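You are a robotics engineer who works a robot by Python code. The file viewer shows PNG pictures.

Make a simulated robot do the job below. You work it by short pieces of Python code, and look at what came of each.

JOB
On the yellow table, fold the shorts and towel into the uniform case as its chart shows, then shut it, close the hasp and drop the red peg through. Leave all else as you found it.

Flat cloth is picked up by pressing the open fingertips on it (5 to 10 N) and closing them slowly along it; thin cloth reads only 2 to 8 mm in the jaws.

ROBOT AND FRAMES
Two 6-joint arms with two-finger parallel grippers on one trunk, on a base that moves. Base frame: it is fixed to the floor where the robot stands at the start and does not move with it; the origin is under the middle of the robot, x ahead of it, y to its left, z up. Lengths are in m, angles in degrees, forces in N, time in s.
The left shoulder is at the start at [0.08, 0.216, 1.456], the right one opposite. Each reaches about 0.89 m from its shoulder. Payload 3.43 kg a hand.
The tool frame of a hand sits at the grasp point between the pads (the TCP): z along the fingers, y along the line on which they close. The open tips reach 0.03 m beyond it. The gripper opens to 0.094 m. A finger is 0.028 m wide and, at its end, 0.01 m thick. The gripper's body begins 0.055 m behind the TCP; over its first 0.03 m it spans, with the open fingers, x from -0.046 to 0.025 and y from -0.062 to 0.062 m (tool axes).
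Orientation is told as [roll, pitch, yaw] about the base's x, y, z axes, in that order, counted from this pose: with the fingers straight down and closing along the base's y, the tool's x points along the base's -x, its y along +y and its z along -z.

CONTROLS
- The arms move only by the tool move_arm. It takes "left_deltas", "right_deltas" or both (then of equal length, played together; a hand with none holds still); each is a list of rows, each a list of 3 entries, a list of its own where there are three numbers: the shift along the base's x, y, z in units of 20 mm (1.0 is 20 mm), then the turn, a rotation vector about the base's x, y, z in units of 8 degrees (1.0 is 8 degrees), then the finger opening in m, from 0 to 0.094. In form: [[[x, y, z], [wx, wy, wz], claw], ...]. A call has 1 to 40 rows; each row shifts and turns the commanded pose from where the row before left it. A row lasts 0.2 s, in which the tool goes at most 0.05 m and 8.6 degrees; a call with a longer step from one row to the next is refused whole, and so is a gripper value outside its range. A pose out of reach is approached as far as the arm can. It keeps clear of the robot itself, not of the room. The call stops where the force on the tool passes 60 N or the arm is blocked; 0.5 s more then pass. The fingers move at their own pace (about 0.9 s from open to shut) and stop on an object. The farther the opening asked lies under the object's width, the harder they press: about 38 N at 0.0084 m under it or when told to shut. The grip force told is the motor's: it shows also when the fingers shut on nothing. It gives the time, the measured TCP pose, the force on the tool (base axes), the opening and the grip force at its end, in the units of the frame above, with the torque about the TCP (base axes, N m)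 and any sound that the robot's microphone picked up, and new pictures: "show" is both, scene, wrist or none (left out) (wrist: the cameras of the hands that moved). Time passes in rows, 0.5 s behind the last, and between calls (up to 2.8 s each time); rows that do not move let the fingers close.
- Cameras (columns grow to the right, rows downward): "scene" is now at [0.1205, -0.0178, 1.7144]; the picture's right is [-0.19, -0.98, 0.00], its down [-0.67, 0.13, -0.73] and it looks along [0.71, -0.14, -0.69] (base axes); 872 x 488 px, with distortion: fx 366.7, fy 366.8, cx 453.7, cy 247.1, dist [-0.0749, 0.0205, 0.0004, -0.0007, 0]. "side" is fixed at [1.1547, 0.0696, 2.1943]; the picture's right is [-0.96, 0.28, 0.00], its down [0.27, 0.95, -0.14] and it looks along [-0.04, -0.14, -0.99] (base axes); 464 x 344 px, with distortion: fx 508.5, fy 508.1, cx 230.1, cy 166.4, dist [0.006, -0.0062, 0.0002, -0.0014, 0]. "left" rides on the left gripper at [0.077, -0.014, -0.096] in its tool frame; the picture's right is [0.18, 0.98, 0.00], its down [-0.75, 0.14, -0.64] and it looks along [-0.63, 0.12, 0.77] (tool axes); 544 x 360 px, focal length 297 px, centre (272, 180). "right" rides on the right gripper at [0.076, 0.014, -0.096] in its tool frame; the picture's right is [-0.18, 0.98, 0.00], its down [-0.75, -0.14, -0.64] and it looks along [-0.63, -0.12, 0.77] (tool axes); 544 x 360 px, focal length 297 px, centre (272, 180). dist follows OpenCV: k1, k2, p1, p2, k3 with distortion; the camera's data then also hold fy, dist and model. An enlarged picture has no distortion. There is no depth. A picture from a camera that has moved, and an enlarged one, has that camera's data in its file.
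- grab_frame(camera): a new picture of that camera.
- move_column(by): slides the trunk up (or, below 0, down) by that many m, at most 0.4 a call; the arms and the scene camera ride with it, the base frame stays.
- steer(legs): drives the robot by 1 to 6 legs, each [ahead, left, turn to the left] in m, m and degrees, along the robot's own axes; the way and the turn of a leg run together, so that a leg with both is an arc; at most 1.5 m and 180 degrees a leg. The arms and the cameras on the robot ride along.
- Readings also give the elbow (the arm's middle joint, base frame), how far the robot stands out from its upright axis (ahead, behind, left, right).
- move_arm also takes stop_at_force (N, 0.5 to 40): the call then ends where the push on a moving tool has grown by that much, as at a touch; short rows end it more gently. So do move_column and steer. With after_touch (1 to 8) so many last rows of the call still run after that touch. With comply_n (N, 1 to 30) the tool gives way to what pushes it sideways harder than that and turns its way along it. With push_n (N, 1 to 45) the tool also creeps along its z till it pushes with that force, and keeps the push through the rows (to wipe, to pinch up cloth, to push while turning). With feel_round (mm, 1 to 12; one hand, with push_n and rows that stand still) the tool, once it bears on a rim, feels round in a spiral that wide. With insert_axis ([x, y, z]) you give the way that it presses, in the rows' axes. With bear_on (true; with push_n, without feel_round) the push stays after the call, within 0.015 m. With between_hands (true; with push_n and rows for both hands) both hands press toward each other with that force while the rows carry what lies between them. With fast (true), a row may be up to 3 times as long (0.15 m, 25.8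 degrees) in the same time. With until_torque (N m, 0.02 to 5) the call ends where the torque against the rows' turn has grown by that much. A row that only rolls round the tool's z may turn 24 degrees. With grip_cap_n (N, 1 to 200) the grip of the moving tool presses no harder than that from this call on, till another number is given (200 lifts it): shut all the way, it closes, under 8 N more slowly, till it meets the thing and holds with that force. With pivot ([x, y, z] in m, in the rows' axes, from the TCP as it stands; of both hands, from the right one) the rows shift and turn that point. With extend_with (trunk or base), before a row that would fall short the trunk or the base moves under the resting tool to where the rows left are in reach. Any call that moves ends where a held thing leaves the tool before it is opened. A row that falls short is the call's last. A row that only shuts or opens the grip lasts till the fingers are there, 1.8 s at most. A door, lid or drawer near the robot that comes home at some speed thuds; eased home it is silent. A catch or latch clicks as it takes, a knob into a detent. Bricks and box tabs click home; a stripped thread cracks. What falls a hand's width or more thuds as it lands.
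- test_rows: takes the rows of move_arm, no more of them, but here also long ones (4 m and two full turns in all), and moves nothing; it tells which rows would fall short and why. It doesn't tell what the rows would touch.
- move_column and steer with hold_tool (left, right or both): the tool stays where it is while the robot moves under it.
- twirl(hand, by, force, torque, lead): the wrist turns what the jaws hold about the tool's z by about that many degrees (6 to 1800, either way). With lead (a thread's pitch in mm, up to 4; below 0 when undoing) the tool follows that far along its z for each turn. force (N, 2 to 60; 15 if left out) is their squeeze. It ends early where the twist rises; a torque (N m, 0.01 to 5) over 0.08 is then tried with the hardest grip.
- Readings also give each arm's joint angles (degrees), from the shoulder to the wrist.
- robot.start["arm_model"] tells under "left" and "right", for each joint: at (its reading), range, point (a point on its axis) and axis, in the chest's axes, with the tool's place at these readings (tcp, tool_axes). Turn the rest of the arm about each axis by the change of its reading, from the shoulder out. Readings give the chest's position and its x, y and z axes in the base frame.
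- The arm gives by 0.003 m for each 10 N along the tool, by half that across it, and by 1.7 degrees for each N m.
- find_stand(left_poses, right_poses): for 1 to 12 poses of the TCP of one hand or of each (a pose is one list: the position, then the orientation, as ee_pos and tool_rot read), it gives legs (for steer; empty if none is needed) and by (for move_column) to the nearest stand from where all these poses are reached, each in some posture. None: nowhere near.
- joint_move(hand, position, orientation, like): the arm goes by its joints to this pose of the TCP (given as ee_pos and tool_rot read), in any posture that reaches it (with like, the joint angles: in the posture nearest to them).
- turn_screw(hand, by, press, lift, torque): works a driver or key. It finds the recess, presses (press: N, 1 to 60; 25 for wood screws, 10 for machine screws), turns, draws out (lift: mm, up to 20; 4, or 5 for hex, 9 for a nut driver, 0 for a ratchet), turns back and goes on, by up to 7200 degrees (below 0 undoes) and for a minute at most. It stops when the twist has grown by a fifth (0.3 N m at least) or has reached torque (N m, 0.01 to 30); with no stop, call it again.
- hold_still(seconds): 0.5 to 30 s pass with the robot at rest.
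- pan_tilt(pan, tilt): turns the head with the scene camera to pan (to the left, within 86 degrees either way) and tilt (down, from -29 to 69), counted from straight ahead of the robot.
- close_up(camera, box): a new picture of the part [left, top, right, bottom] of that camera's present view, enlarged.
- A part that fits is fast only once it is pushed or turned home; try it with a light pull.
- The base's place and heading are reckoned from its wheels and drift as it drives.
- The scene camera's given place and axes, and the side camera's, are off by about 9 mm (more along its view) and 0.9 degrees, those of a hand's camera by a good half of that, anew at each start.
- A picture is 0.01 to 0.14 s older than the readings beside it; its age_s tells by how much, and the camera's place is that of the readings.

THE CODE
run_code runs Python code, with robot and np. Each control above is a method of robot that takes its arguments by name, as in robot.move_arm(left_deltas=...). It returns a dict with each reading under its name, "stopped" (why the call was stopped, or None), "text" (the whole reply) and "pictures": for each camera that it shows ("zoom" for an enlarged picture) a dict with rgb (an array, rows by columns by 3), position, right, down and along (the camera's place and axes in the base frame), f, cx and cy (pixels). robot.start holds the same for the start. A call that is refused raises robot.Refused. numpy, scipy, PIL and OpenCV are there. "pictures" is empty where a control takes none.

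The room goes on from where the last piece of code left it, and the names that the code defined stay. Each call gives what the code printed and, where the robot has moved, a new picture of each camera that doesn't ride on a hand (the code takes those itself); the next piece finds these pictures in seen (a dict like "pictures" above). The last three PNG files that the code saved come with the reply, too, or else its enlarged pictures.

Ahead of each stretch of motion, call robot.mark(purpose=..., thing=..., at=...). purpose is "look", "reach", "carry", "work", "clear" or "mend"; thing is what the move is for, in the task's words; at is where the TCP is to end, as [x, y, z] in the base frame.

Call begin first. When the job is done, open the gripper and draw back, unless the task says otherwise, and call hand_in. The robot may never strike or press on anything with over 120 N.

Request:
begin()

```text
The code runs in /workdir/runs/start0.
t: 0.0
left_ee_pos: [0.6011, 0.2131, 1.0314]
left_tool_rot: [0.1, 0.1, 0.0]
left_contact_force: [0.0, 0.0, 0.0]
left_moment: [0.0, 0.0, 0.0]
left_gripper_width: 0.094
left_finger_force: 0.0
left_joint angles: [-0.3, 29.6, 0.0, 81.2, -0.1, -110.8, 0.2]
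left_elbow: [0.291, 0.214, 1.159]
right_ee_pos: [0.4932, -0.2017, 1.006]
right_tool_rot: [-0.1, -0.3, 0.0]
right_contact_force: [0.0, 0.0, 0.0]
right_moment: [0.0, 0.0, 0.0]
right_gripper_width: 0.094
right_finger_force: 0.0
right_joint angles: [-2.0, 11.6, 0.0, 103.8, -0.1, -115.1, 1.9]
right_elbow: [0.189, -0.212, 1.108]
trunk travel left (down, up): [-0.787, 0.053]
robot x, y, heading: [-0.0009, 0.0012, 0.1]
stands out: [0.65, 0.33, 0.3, 0.3]
chest position: [0.0004, 0.0, 1.4558]
chest axes: [[1.0, 0.0, -0.0003], [0.0, 1.0, 0.0], [0.0003, 0.0, 1.0]]
head pan, tilt: [-11.2, 43.4]
at 0 s; pictures: scene, side
```

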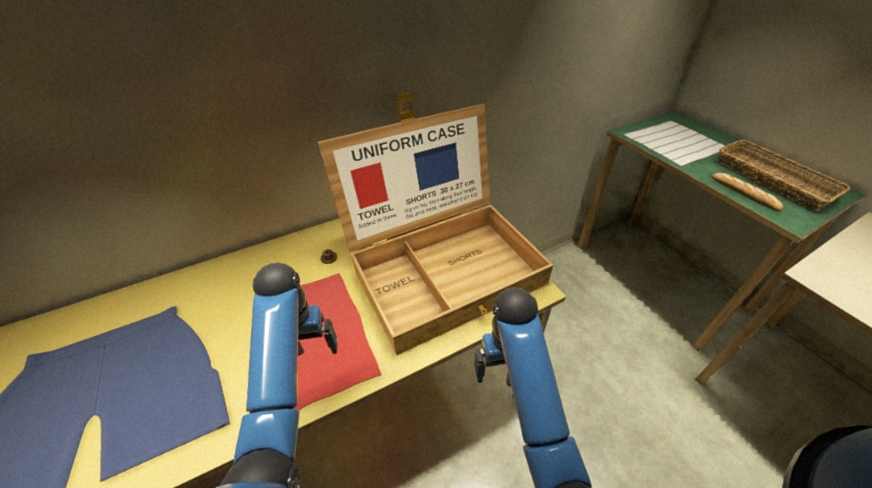

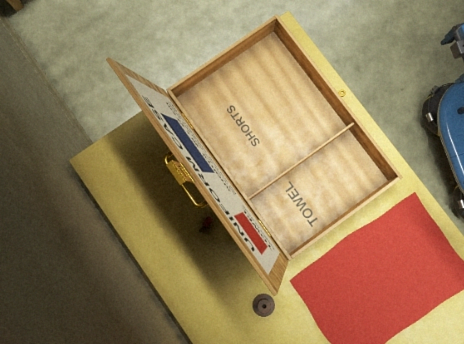

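```python
from PIL import Image
import pprint
print(robot.start.keys())
for k,v in robot.start['pictures'].items():
    print(k,{a:(b if a!='rgb' else b.shape) for a,b in v.items()})
pprint.pprint(robot.start['arm_model'])
def save(p,name,scale=1):
    im=Image.fromarray(p['rgb'] if isinstance(p,dict) else p)
    if scale!=1: im=im.resize((int(im.width*scale),int(im.height*scale)),Image.LANCZOS)
    im.save(name)
z=robot.close_up(camera='scene',box=[310,85,510,255]); save(z['pictures']['zoom'],'a.png')
print({a:(b if a!='rgb' else b.shape) for a,b in z['pictures']['zoom'].items()})
z=robot.close_up(camera='scene',box=[300,190,580,370]); save(z['pictures']['zoom'],'b.png')
z=robot.close_up(camera='scene',box=[0,260,400,488]); save(z['pictures']['zoom'],'c.png')
```

```text
dict_keys(['stopped', 'text', 't', 'left_ee_pos', 'left_tool_rot', 'left_contact_force', 'left_moment', 'left_gripper_width', 'left_finger_force', 'left_joint angles', 'left_elbow', 'right_ee_pos', 'right_tool_rot', 'right_contact_force', 'right_moment', 'right_gripper_width', 'right_finger_force', 'right_joint angles', 'right_elbow', 'trunk travel left (down, up)', 'robot x, y, heading', 'stands out', 'chest position', 'chest axes', 'head pan, tilt', 'pictures', 'arm_model'])
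scene {'position': array([ 0.1205, -0.0178,  1.7144]), 'right': array([-1.94e-01, -9.81e-01,  1.00e-04]), 'down': array([-0.6739,  0.1332, -0.7267]), 'along': array([ 0.7129, -0.141 , -0.6869]), 'f': 366.7, 'cx': 453.7, 'cy': 247.1, 'fy': 366.8, 'dist': array([-0.0749,  0.0205,  0.0004, -0.0007,  0.    ]), 'model': 'radial', 'age_s': 0.074, 'rgb': (488, 872, 3)}
right {'position': array([ 0.4176, -0.1866,  1.1018]), 'right': array([0.1828, 0.9832, 0.0012]), 'down': array([ 0.7505, -0.1403,  0.6457]), 'along': array([ 0.6351, -0.1171, -0.7636]), 'f': 296.7, 'cx': 272.0, 'cy': 180.0, 'age_s': 0.088, 'rgb': (360, 544, 3)}
left {'position': array([0.5244, 0.1978, 1.1284]), 'right': array([-0.1846,  0.9828,  0.0027]), 'down': array([0.7542, 0.14  , 0.6416]), 'along': array([ 0.6301,  0.1205, -0.7671]), 'f': 296.7, 'cx': 272.0, 'cy': 180.0, 'age_s': 0.105, 'rgb': (360, 544, 3)}
side {'position': array([1.1547, 0.0696, 2.1943]), 'right': array([-0.961 ,  0.2766,  0.    ]), 'down': array([ 0.2737,  0.951 , -0.1442]), 'along': array([-0.0399, -0.1385, -0.9896]), 'f': 508.5, 'cx': 230.1, 'cy': 166.4, 'fy': 508.1, 'dist': array([ 0.006 , -0.0062,  0.0002, -0.0014,  0.    ]), 'model': 'radial', 'age_s': 0.082, 'rgb': (344, 464, 3)}
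{'left': {'at': [-0.32, 29.56, 0.0, 81.18, -0.09, -110.79, 0.24],
          'axis': [[-0.0003, 0.0, 1.0],
                   [-0.0055, -1.0, 0.0],
                   [0.0, 0.0, 0.0],
                   [-0.0055, -1.0, 0.0],
                   [-0.9351, 0.0052, -0.3543],
                   [-0.005, -1.0, -0.0015],
                   [0.0007, -0.0015, 1.0]],
          'point': [[0.0796, 0.2156, 0.1021],
                    [0.0796, 0.2156, 0.0002],
                    [0.1333, 0.2153, -0.0943],
                    [0.2907, 0.2145, -0.2967],
                    [0.3988, 0.2139, -0.2953],
                    [0.6007, 0.2127, -0.2188],
                    [0.6007, 0.2129, -0.2888]],
          'range': [[-107.0, 107.0],
                    [-66.0, 124.0],
                    [0.0, 0.0],
                    [2.0, 147.0],
                    [-164.0, 164.0],
                    [-115.0, 115.0],
                    [-172.0, 172.0]],
          'slides': [False, False, False, False, False, False, False],
          'tcp': [0.6006, 0.2131, -0.4238],
          'tool_axes': [[-1.0, 0.0008, 0.0007],
                        [0.0008, 1.0, 0.0015],
                        [-0.0007, 0.0015, -1.0]]},
 'right': {'at': [-1.96, 11.65, 0.0, 103.77, -0.07, -115.13, 1.95],
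           'axis': [[0.0003, 0.0, -1.0],
                    [0.0343, -0.9994, 0.0],
                    [0.0, 0.0, 0.0],
                    [0.0343, -0.9994, 0.0],
                    [0.9026, 0.031, 0.4294],
                    [0.0338, -0.9994, 0.0011],
                    [0.0053, -0.0009, -1.0]],
           'point': [[0.0796, -0.2156, 0.1021],
                     [0.0796, -0.2156, 0.0002],
                     [0.1016, -0.2149, -0.1063],
                     [0.1891, -0.2119, -0.3473],
                     [0.2967, -0.2082, -0.337],
                     [0.4916, -0.2015, -0.2443],
                     [0.4919, -0.2016, -0.3143]],
           'range': [[-107.0, 107.0],
                     [-66.0, 124.0],
                     [0.0, 0.0],
                     [2.0, 147.0],
                     [-164.0, 164.0],
                     [-115.0, 115.0],
                     [-172.0, 172.0]],
           'slides': [False, False, False, False, False, False, False],
           'tcp': [0.4927, -0.2017, -0.4493],
           'tool_axes': [[-1.0, 0.0002, -0.0053],
                         [0.0002, 1.0, -0.0009],
                         [0.0053, -0.0009, -1.0]]}}
{'position': array([ 0.1205, -0.0178,  1.7144]), 'right': array([-1.94e-01, -9.81e-01,  1.00e-04]), 'down': array([-0.6739,  0.1332, -0.7267]), 'along': array([ 0.7129, -0.141 , -0.6869]), 'f': 1026.0, 'cx': 561.7, 'cy': 464.9, 'age_s': 0.074, 'rgb': (487, 872, 3)}
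at 0 s; pictures: a.png, b.png, c.png
```

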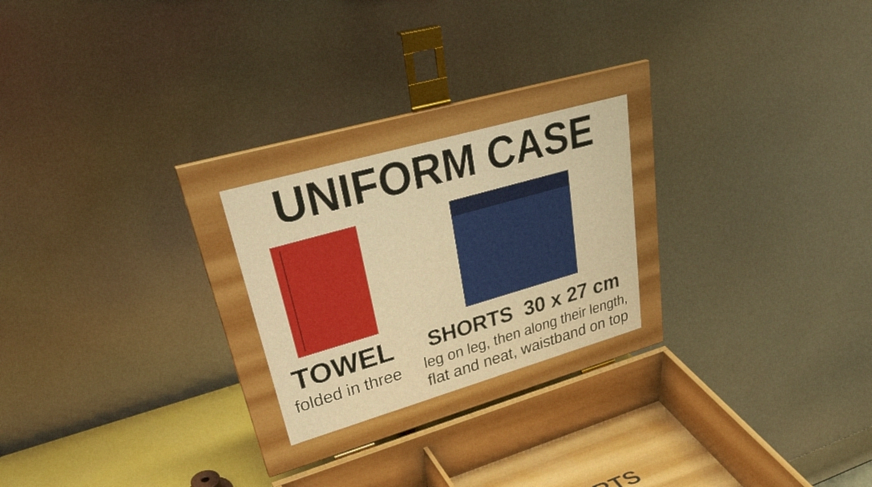

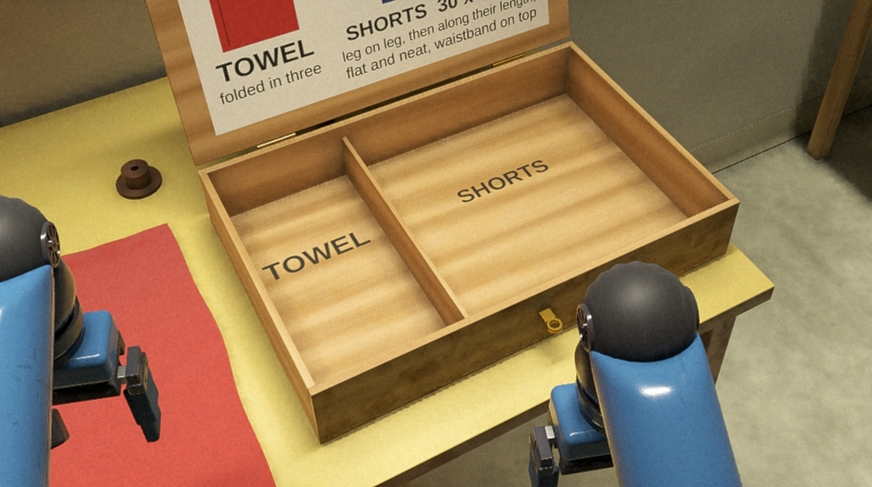

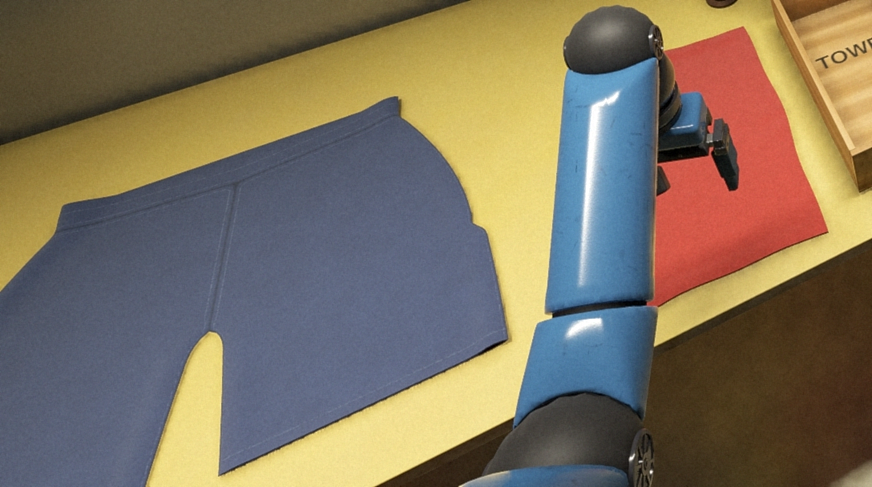

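```python
z=robot.close_up(camera='side',box=[140,130,300,330]); save(z['pictures']['zoom'],'a.png')
z=robot.close_up(camera='side',box=[0,0,464,344]); save(z['pictures']['zoom'],'b.png')
im=np.concatenate([robot.start['pictures']['left']['rgb'],robot.start['pictures']['right']['rgb']],1); save(im,'c.png',1.4)
```

```text
at 0 s; pictures: a.png, b.png, c.png
```

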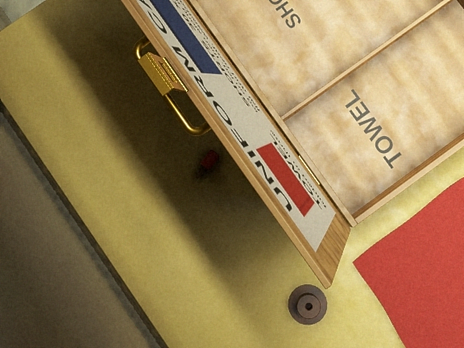

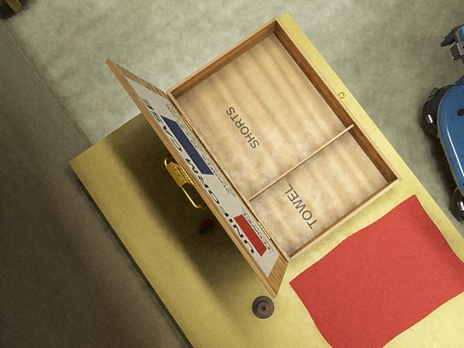

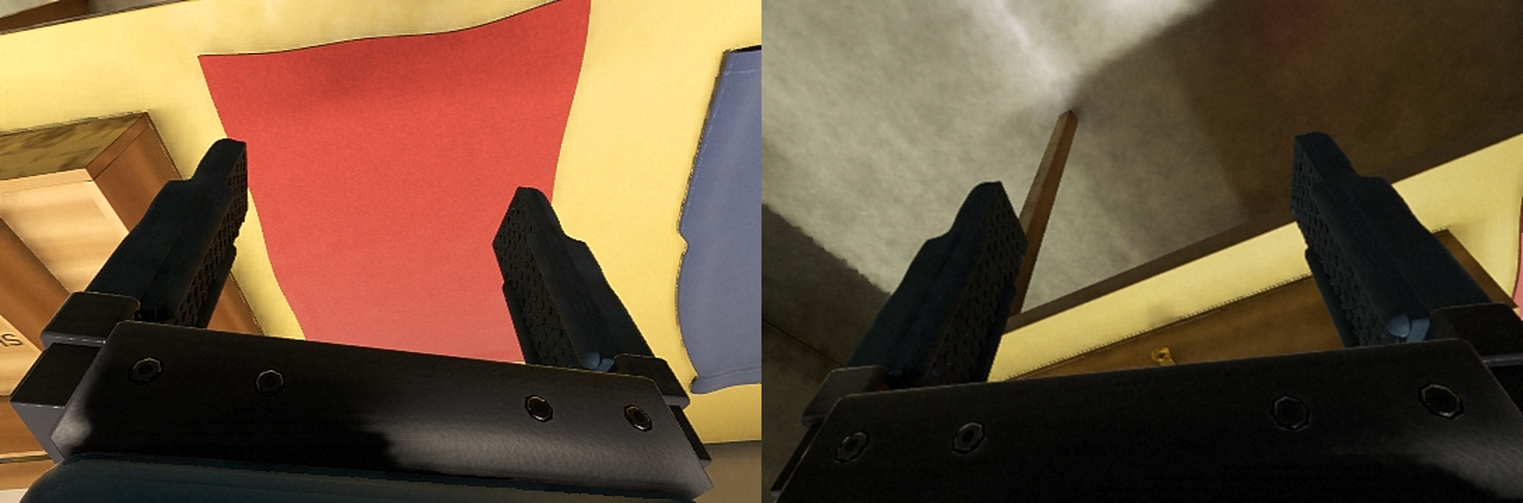

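```python
def zoom(cam,box,name,scale=1,gain=1.0):
    z=robot.close_up(camera=cam,box=box)['pictures']['zoom']
    rgb=z['rgb']
    if gain!=1: rgb=(255*(rgb/255.)**(1/gain)).clip(0,255).astype(np.uint8)
    save(rgb,name,scale); return z
z1=zoom('side',[175,200,245,252],'a.png',2,1.8)
z2=zoom('side',[150,145,230,215],'b.png',2,1.3)
z3=zoom('side',[305,70,375,122],'c.png',2)
```

```text
at 0 s; pictures: a.png, b.png, c.png
```

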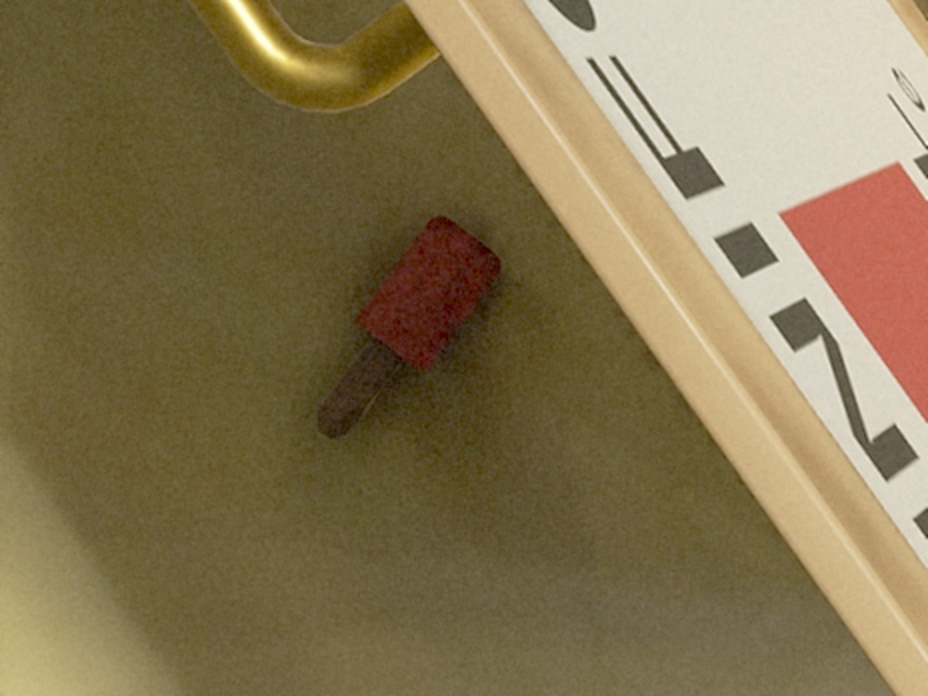

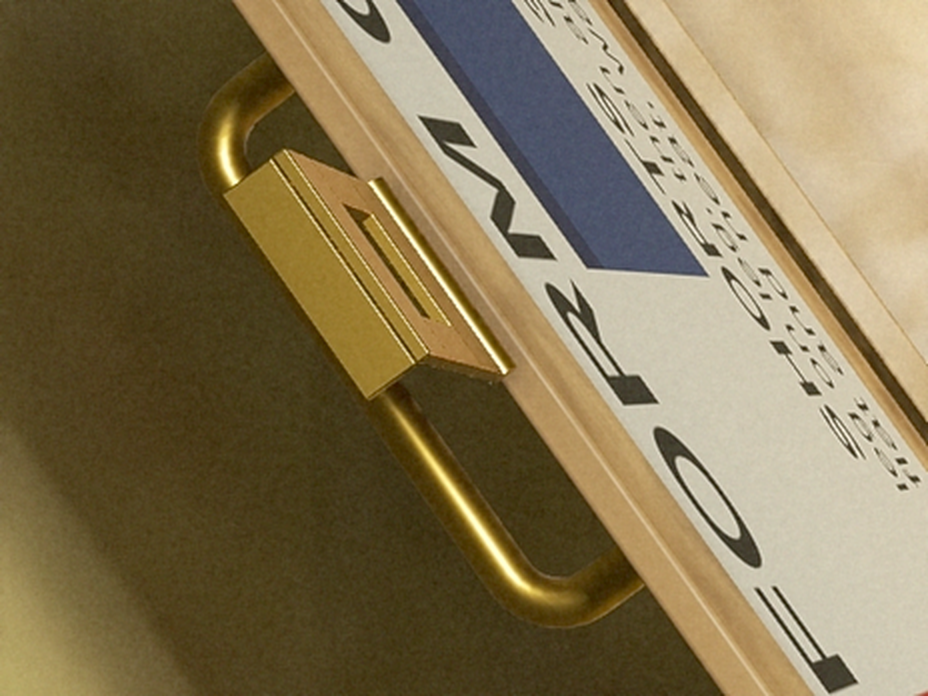

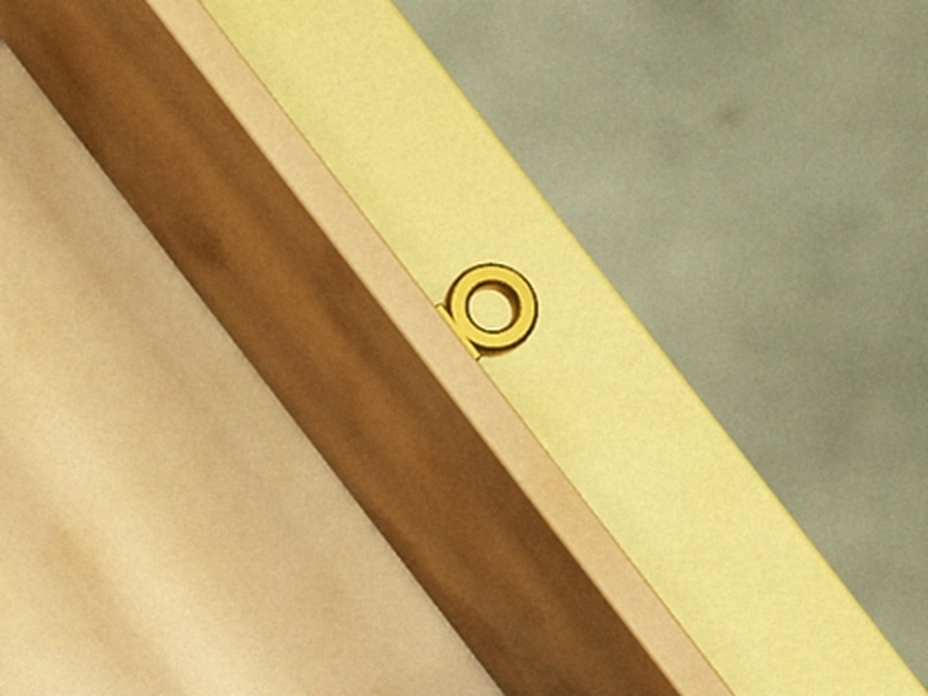

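```python
import cv2
from scipy.spatial.transform import Rotation as Rot
np.set_printoptions(precision=4,suppress=True,linewidth=160)
def ray(p,u,v):
    f=p['f'];fy=p.get('fy',f)
    if 'dist' in p and p['dist'] is not None:
        K=np.array([[f,0,p['cx']],[0,fy,p['cy']],[0,0,1.]])
        x,y=cv2.undistortPointsIter(np.array([[[u,v]]],float),K,np.array(p['dist'],float),None,None,(3,100,1e-9))[0,0]
    else: x,y=(u-p['cx'])/f,(v-p['cy'])/fy
    d=np.array(p['along'])+x*np.array(p['right'])+y*np.array(p['down'])
    return np.array(p['position'],float),d/np.linalg.norm(d)
def onz(p,u,v,z):
    o,d=ray(p,u,v); return o+d*(z-o[2])/d[2]
def proj(p,X):
    X=np.atleast_2d(X)-p['position']
    c=np.stack([X@p['right'],X@p['down'],X@p['along']],1)
    f=p['f'];fy=p.get('fy',f)
    K=np.array([[f,0,p['cx']],[0,fy,p['cy']],[0,0,1.]])
    d=np.array(p['dist'],float) if 'dist' in p and p['dist'] is not None else np.zeros(5)
    return cv2.projectPoints(c,np.zeros(3),np.zeros(3),K,d)[0][:,0]
def tri(*obs):
    A=np.zeros((3,3));b=np.zeros(3);rs=[]
    for p,u,v in obs:
        o,d=ray(p,u,v);M=np.eye(3)-np.outer(d,d);A+=M;b+=M@o;rs.append((o,M))
    X=np.linalg.solve(A,b)
    return X,[round(float(np.linalg.norm(M@(X-o))),4) for o,M in rs]
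S0=robot.start['pictures']['scene'];D0=robot.start['pictures']['side'];L0=robot.start['pictures']['left'];R0=robot.start['pictures']['right']
zs=zoom('scene',[300,190,580,370],'a.png',2)
zd=zoom('side',[150,0,430,290],'b.png',3)
zl=zoom('scene',[300,80,520,260],'c.png',2)
```

```text
at 0 s; pictures: a.png, b.png, c.png
```

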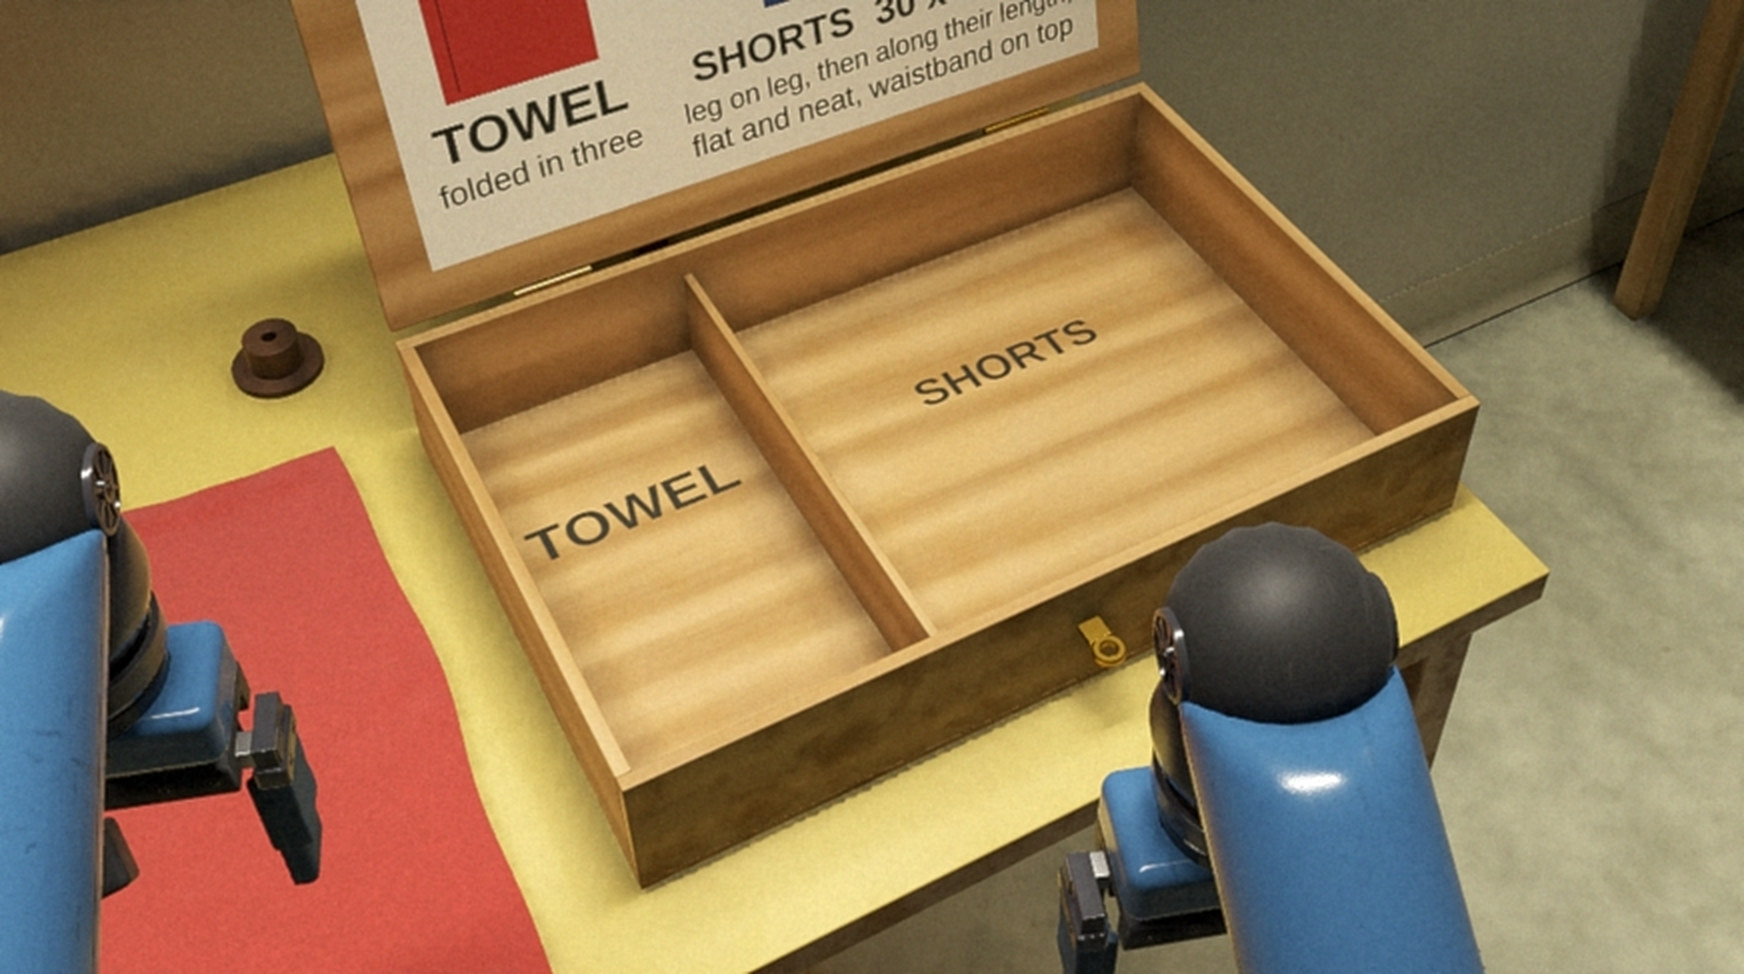

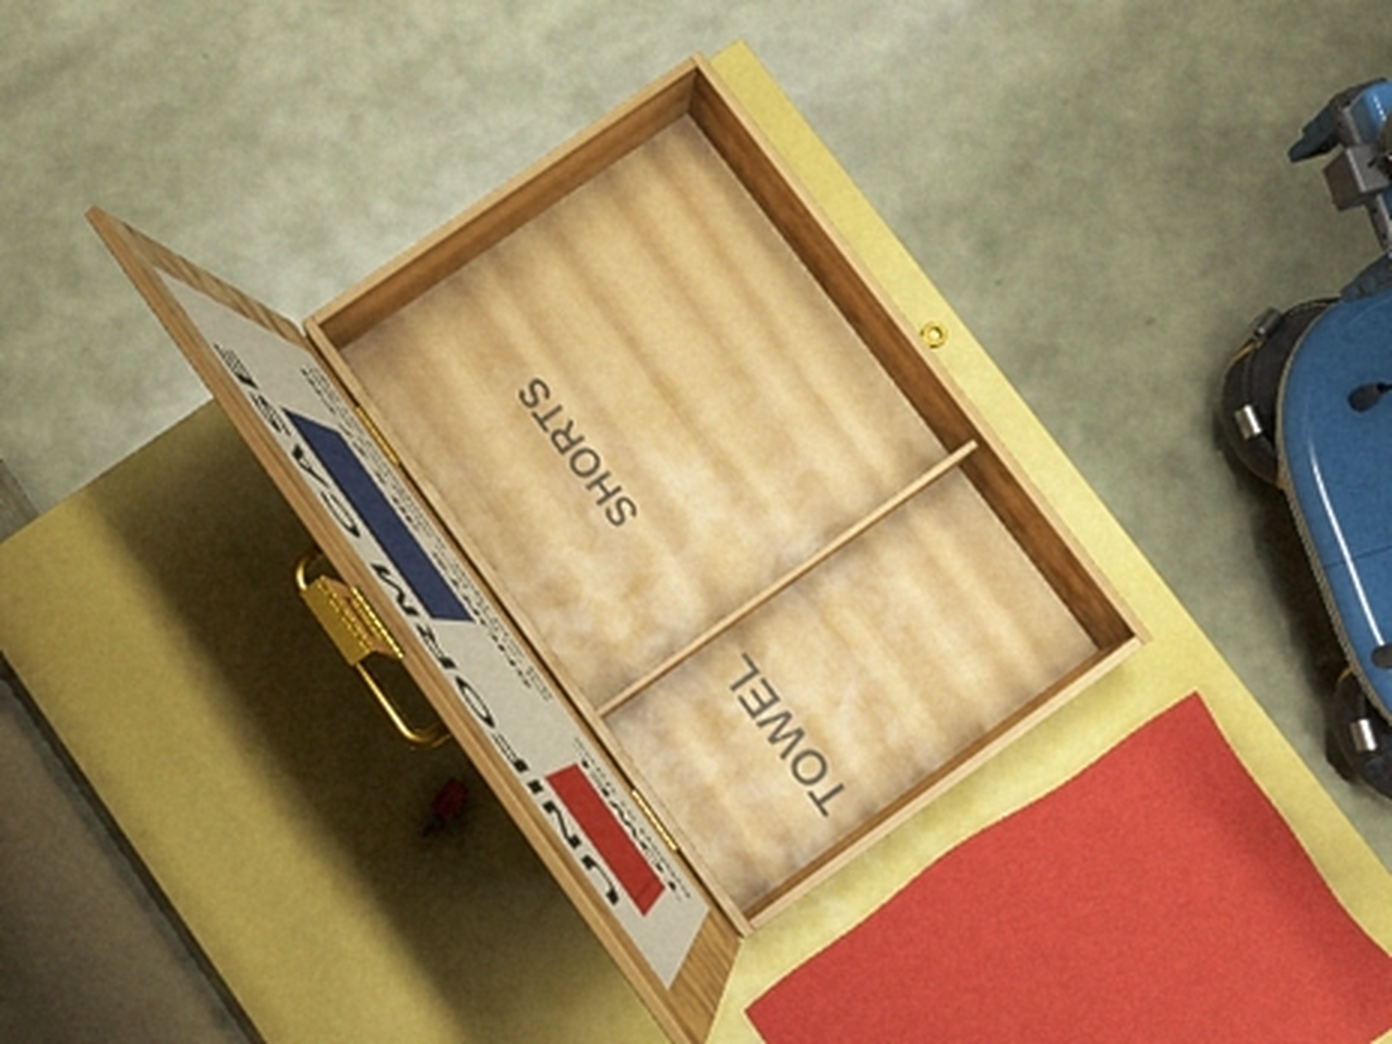

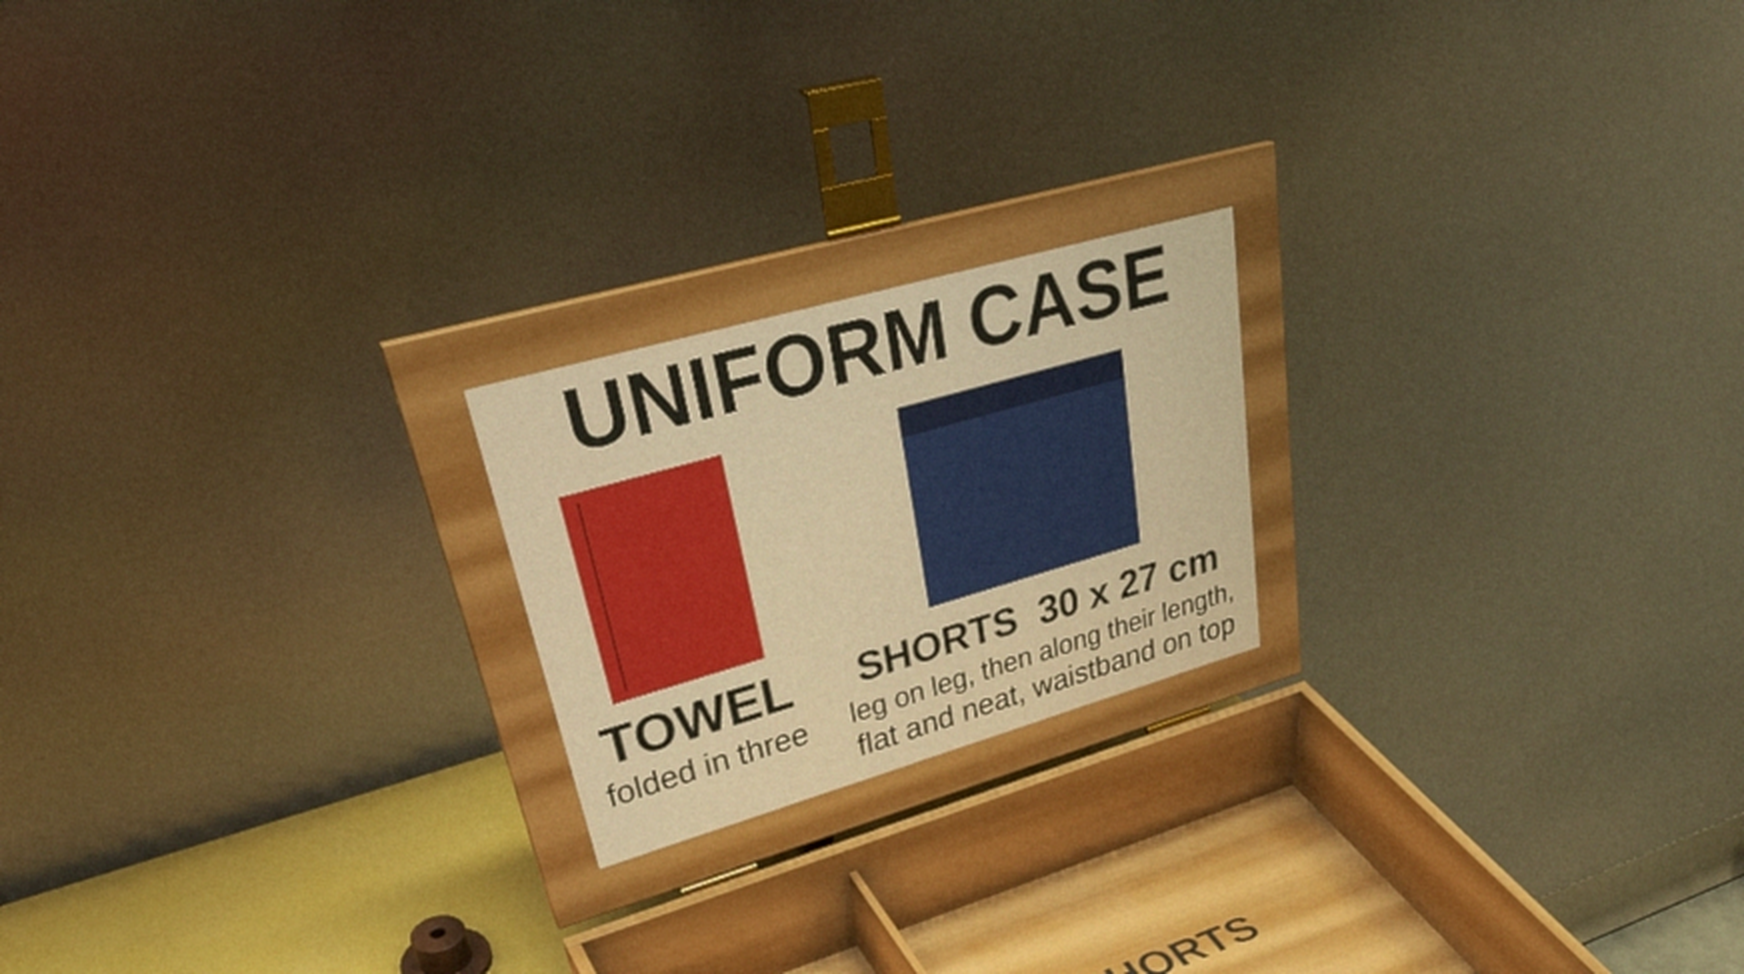

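```python
def O(p,u,v,s=1): return (p,(u+0.5)/s-0.5,(v+0.5)/s-0.5)
pts={
'rim_FL':[O(zs,624,790,2),O(zd,1150,640,3)],
'rim_FR':[O(zs,1479,402,2),O(zd,698,53,3)],
'rim_BR':[O(zs,1143,84,2),O(zd,305,322,3)],
'rim_BL':[O(zs,397,343,2),O(zd,749,935,3)],
'floor_BR':[O(zs,1132,187,2),O(zd,340,349,3)],
'div_B':[O(zs,689,276,2),O(zd,603,712,3)],
'staple':[O(zs,1109,648,2),O(zd,933,334,3)],
'table_FR':[O(zs,1549,571,2),O(zd,742,39,3)],
'towel_BR':[O(zs,333,447,2),O(zd,746,1012,3)],
'lid_TR':[O(zl,1274,143,2),O(zd,92,209,3)],
'stand':[O(zs,269,337,2),(D0,263.5,305.7)],
'towel_FR':[(S0,381.5,375),O(zd,1197,691,3)],
'towel_FR2':[O(L0,198,56,1.4),O(zd,1197,691,3)],
'rim_FL2':[O(L0,147,113,1.4),O(zs,642,888,2)],
}
P={}
for k,o in pts.items():
    X,r=tri(*o);P[k]=X;print(k,X,r)
for a,b in [('rim_FL','rim_FR'),('rim_BL','rim_BR'),('rim_FL','rim_BL'),('rim_FR','rim_BR'),('rim_BR','lid_TR'),('towel_FR','towel_BR')]:
    d=P[b]-P[a];print(a,b,np.linalg.norm(d),np.degrees(np.arctan2(d[1],d[0])),d)
```

```text
rim_FL [0.6791 0.0362 0.878 ] [0.0014, 0.0014]
rim_FR [ 0.8604 -0.4907  0.8634] [0.001, 0.001]
rim_BR [ 1.2062 -0.3718  0.8637] [0.0049, 0.0049]
rim_BL [1.021  0.1526 0.8804] [0.0058, 0.0058]
floor_BR [ 1.1885 -0.3665  0.7834] [0.0026, 0.0026]
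div_B [ 1.0737 -0.0291  0.8559] [0.0057, 0.0057]
staple [ 0.747  -0.2333  0.8351] [0.0002, 0.0002]
table_FR [ 0.8005 -0.5325  0.7655] [0.0001, 0.0001]
towel_BR [1.0307 0.2116 0.7886] [0.0069, 0.0069]
lid_TR [ 1.2883 -0.3483  1.2268] [0.0055, 0.0055]
stand [1.1179 0.251  0.8116] [0.0071, 0.0071]
towel_FR [0.6248 0.0823 0.7888] [0.0008, 0.0008]
towel_FR2 [0.6313 0.0833 0.8055] [0.0004, 0.0004]
rim_FL2 [0.6839 0.0347 0.7892] [0.006, 0.006]
rim_FL rim_FR 0.5574526970554305 -71.01122348342034 [ 0.1813 -0.5269 -0.0146]
rim_BL rim_BR 0.556383694402775 -70.55002995139043 [ 0.1852 -0.5244 -0.0167]
rim_FL rim_BL 0.36115878242712574 18.801949852879975 [0.3419 0.1164 0.0024]
rim_FR rim_BR 0.3656253361849413 18.983957454751707 [0.3457 0.1189 0.0003]
rim_BR lid_TR 0.3729803544010386 15.95020752337833 [0.0821 0.0235 0.3631]
towel_FR towel_BR 0.425996634060714 17.67070124155586 [ 0.4059  0.1293 -0.0002]
at 0 s; pictures: none, as the robot has not moved
```

```python
robot.mark(purpose='look',thing='shorts',at=[0.6,0.21,1.03])
r=robot.pan_tilt(pan=48,tilt=48)
S1=r['pictures']['scene']
print({a:(b if a!='rgb' else b.shape) for a,b in S1.items()})
save(S1,'a.png',2)
```

```text
{'position': array([0.0888, 0.0648, 1.7071]), 'right': array([ 0.7426, -0.6698, -0.0002]), 'down': array([-0.4985, -0.5525, -0.668 ]), 'along': array([ 0.4473,  0.4962, -0.7441]), 'f': 366.7, 'cx': 453.7, 'cy': 247.1, 'fy': 366.8, 'dist': array([-0.0749,  0.0205,  0.0004, -0.0007,  0.    ]), 'model': 'radial', 'age_s': 0.073, 'rgb': (488, 872, 3)}
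at 2 s; pictures: scene, side, a.png
```

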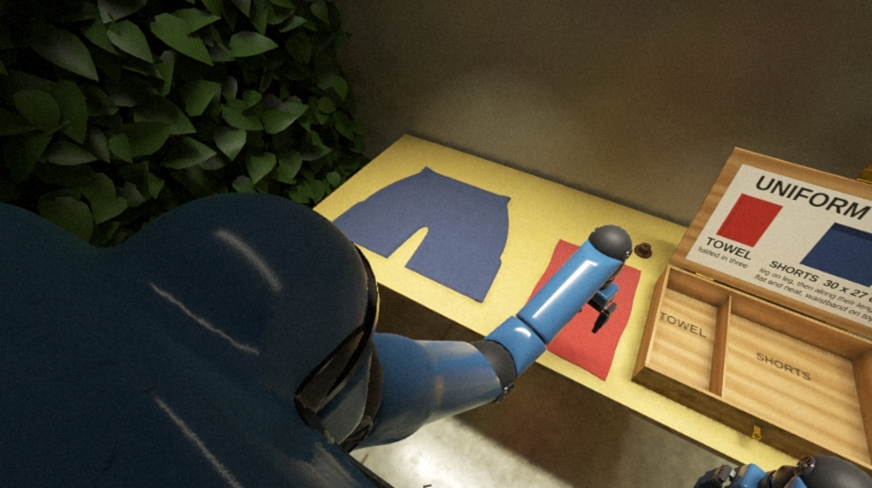

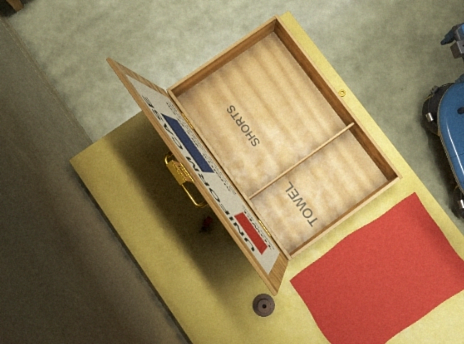

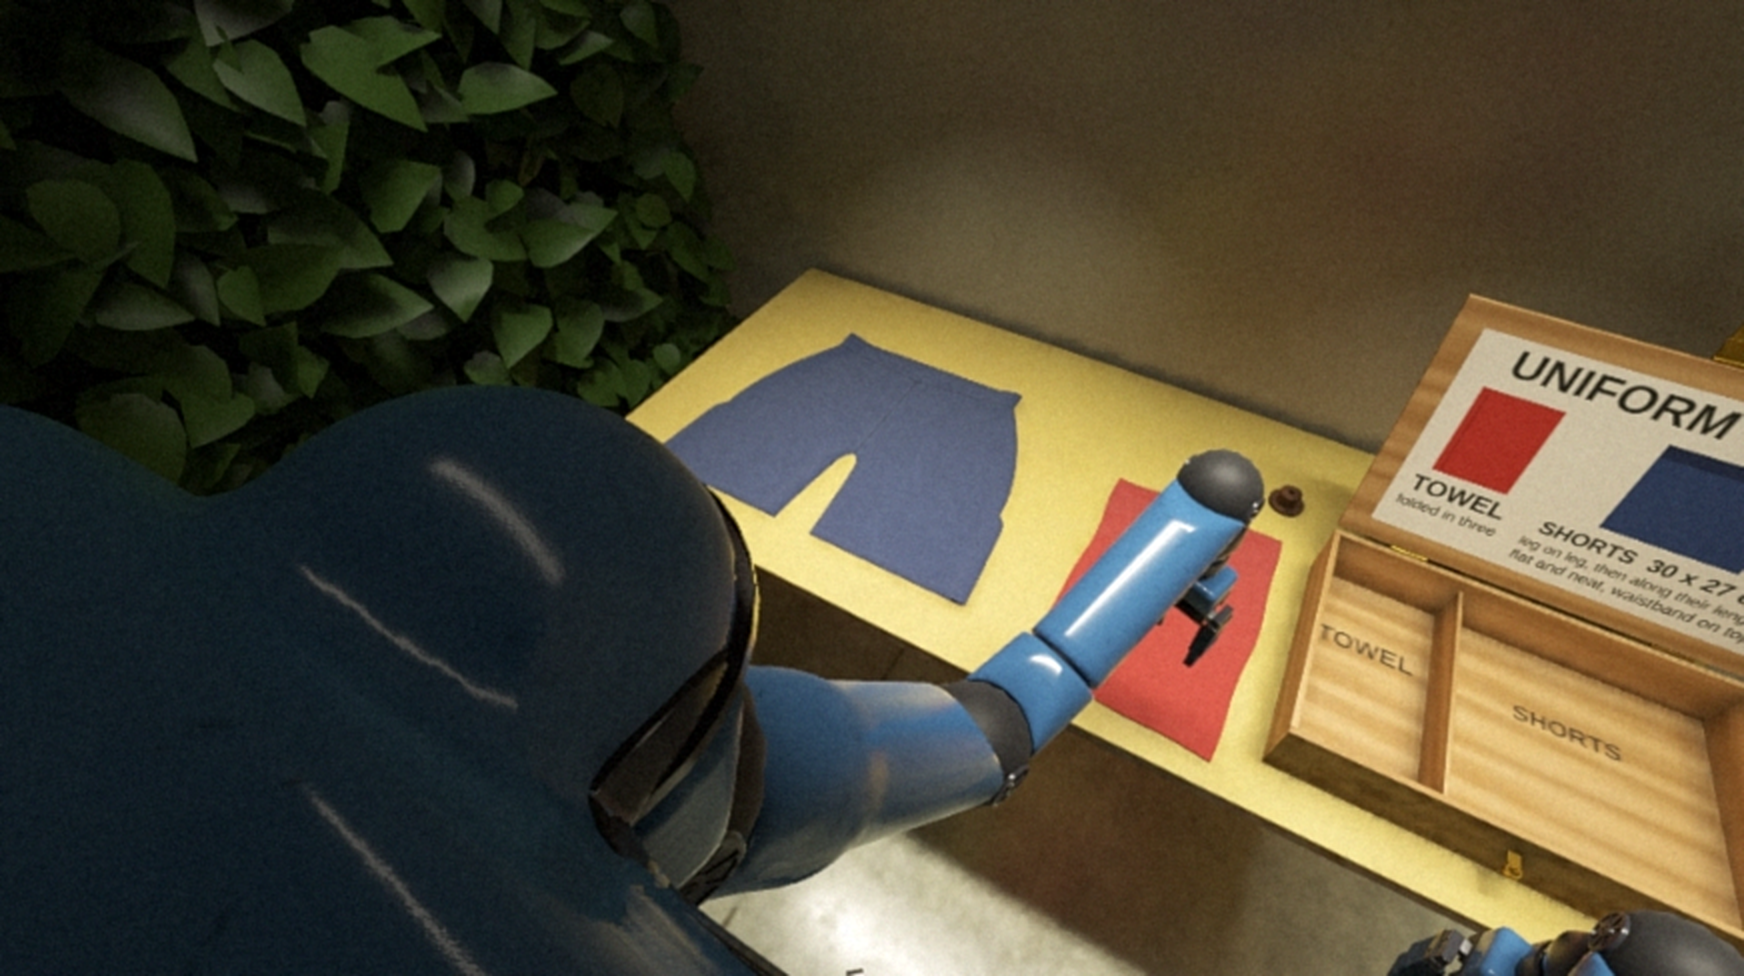

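```python
TH=np.radians(19.5)
def Rz(a): return np.array([[np.cos(a),-np.sin(a),0],[np.sin(a),np.cos(a),0],[0,0,1]])
RT=Rz(TH)
def T2B(p): return RT@np.array(p,float)
def B2T(p): return RT.T@np.array(p,float)
def ortho(p,z,ur,vr,res=0.001,name=None,grid=0.05,marks=None):
    us=np.arange(ur[1],ur[0],-res);vs=np.arange(vr[1],vr[0],-res)
    V,U=np.meshgrid(vs,us)
    X=np.stack([U.ravel(),V.ravel(),np.full(U.size,z)],1)@RT.T
    c=X-p['position'];cz=c@p['along'];x=c@p['right']/cz;y=c@p['down']/cz
    r2=x*x+y*y
    if p.get('dist') is not None:
        k1,k2,p1,p2,k3=p['dist'];q=1+k1*r2+k2*r2*r2
        x,y=x*q+2*p1*x*y+p2*(r2+2*x*x),y*q+p1*(r2+2*y*y)+2*p2*x*y
    mx=(x*p['f']+p['cx']).reshape(U.shape).astype(np.float32);my=(y*p.get('fy',p['f'])+p['cy']).reshape(U.shape).astype(np.float32)
    mx[(cz<=0).reshape(U.shape)]=-10
    im=cv2.remap(p['rgb'],mx,my,cv2.INTER_CUBIC)
    raw=im.copy()
    if grid:
        ov=im.copy()
        for u in np.arange(np.ceil(ur[0]/grid)*grid,ur[1],grid):
            r=int(round((ur[1]-u)/res));cv2.line(ov,(0,r),(im.shape[1],r),(255,255,255),1)
        for v in np.arange(np.ceil(vr[0]/grid)*grid,vr[1],grid):
            r=int(round((vr[1]-v)/res));cv2.line(ov,(r,0),(r,im.shape[0]),(255,255,255),1)
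        im=cv2.addWeighted(im,0.75,ov,0.25,0)
        for u in np.arange(np.ceil(ur[0]/grid)*grid,ur[1],grid):
            r=int(round((ur[1]-u)/res));cv2.putText(im,'%.2f'%u,(2,r+4),0,0.4,(0,255,255),1)
        for v in np.arange(np.ceil(vr[0]/grid)*grid,vr[1],grid):
            r=int(round((vr[1]-v)/res));cv2.putText(im,'%.2f'%v,(r-14,12),0,0.4,(0,255,255),1)
    if marks is not None:
        for m in marks: cv2.drawMarker(im,(int(round((vr[1]-m[1])/res)),int(round((ur[1]-m[0])/res))),(0,255,0),cv2.MARKER_CROSS,12,1)
    if name: save(im,name)
    return raw
for k in P: print(k,B2T(P[k]))
ortho(S1,0.79,(0.45,1.45),(-0.85,1.15),0.00125,'a.png');
ortho(S0,0.79,(0.45,1.45),(-0.85,1.15),0.00125,'b.png');
ortho(D0,0.79,(0.45,1.45),(-0.85,1.15),0.00125,'c.png');
```

```text
rim_FL [ 0.6523 -0.1925  0.878 ]
rim_FR [ 0.6473 -0.7498  0.8634]
rim_BR [ 1.0129 -0.7531  0.8637]
rim_BL [ 1.0134 -0.1969  0.8804]
floor_BR [ 0.998  -0.7422  0.7834]
div_B [ 1.0024 -0.3858  0.8559]
staple [ 0.6263 -0.4693  0.8351]
table_FR [ 0.5769 -0.7691  0.7655]
towel_BR [ 1.0422 -0.1446  0.7886]
lid_TR [ 1.0981 -0.7584  1.2268]
stand [ 1.1376 -0.1366  0.8116]
towel_FR [ 0.6164 -0.131   0.7888]
towel_FR2 [ 0.6229 -0.1322  0.8055]
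rim_FL2 [ 0.6563 -0.1955  0.7892]
at 2 s; pictures: a.png, b.png, c.png
```

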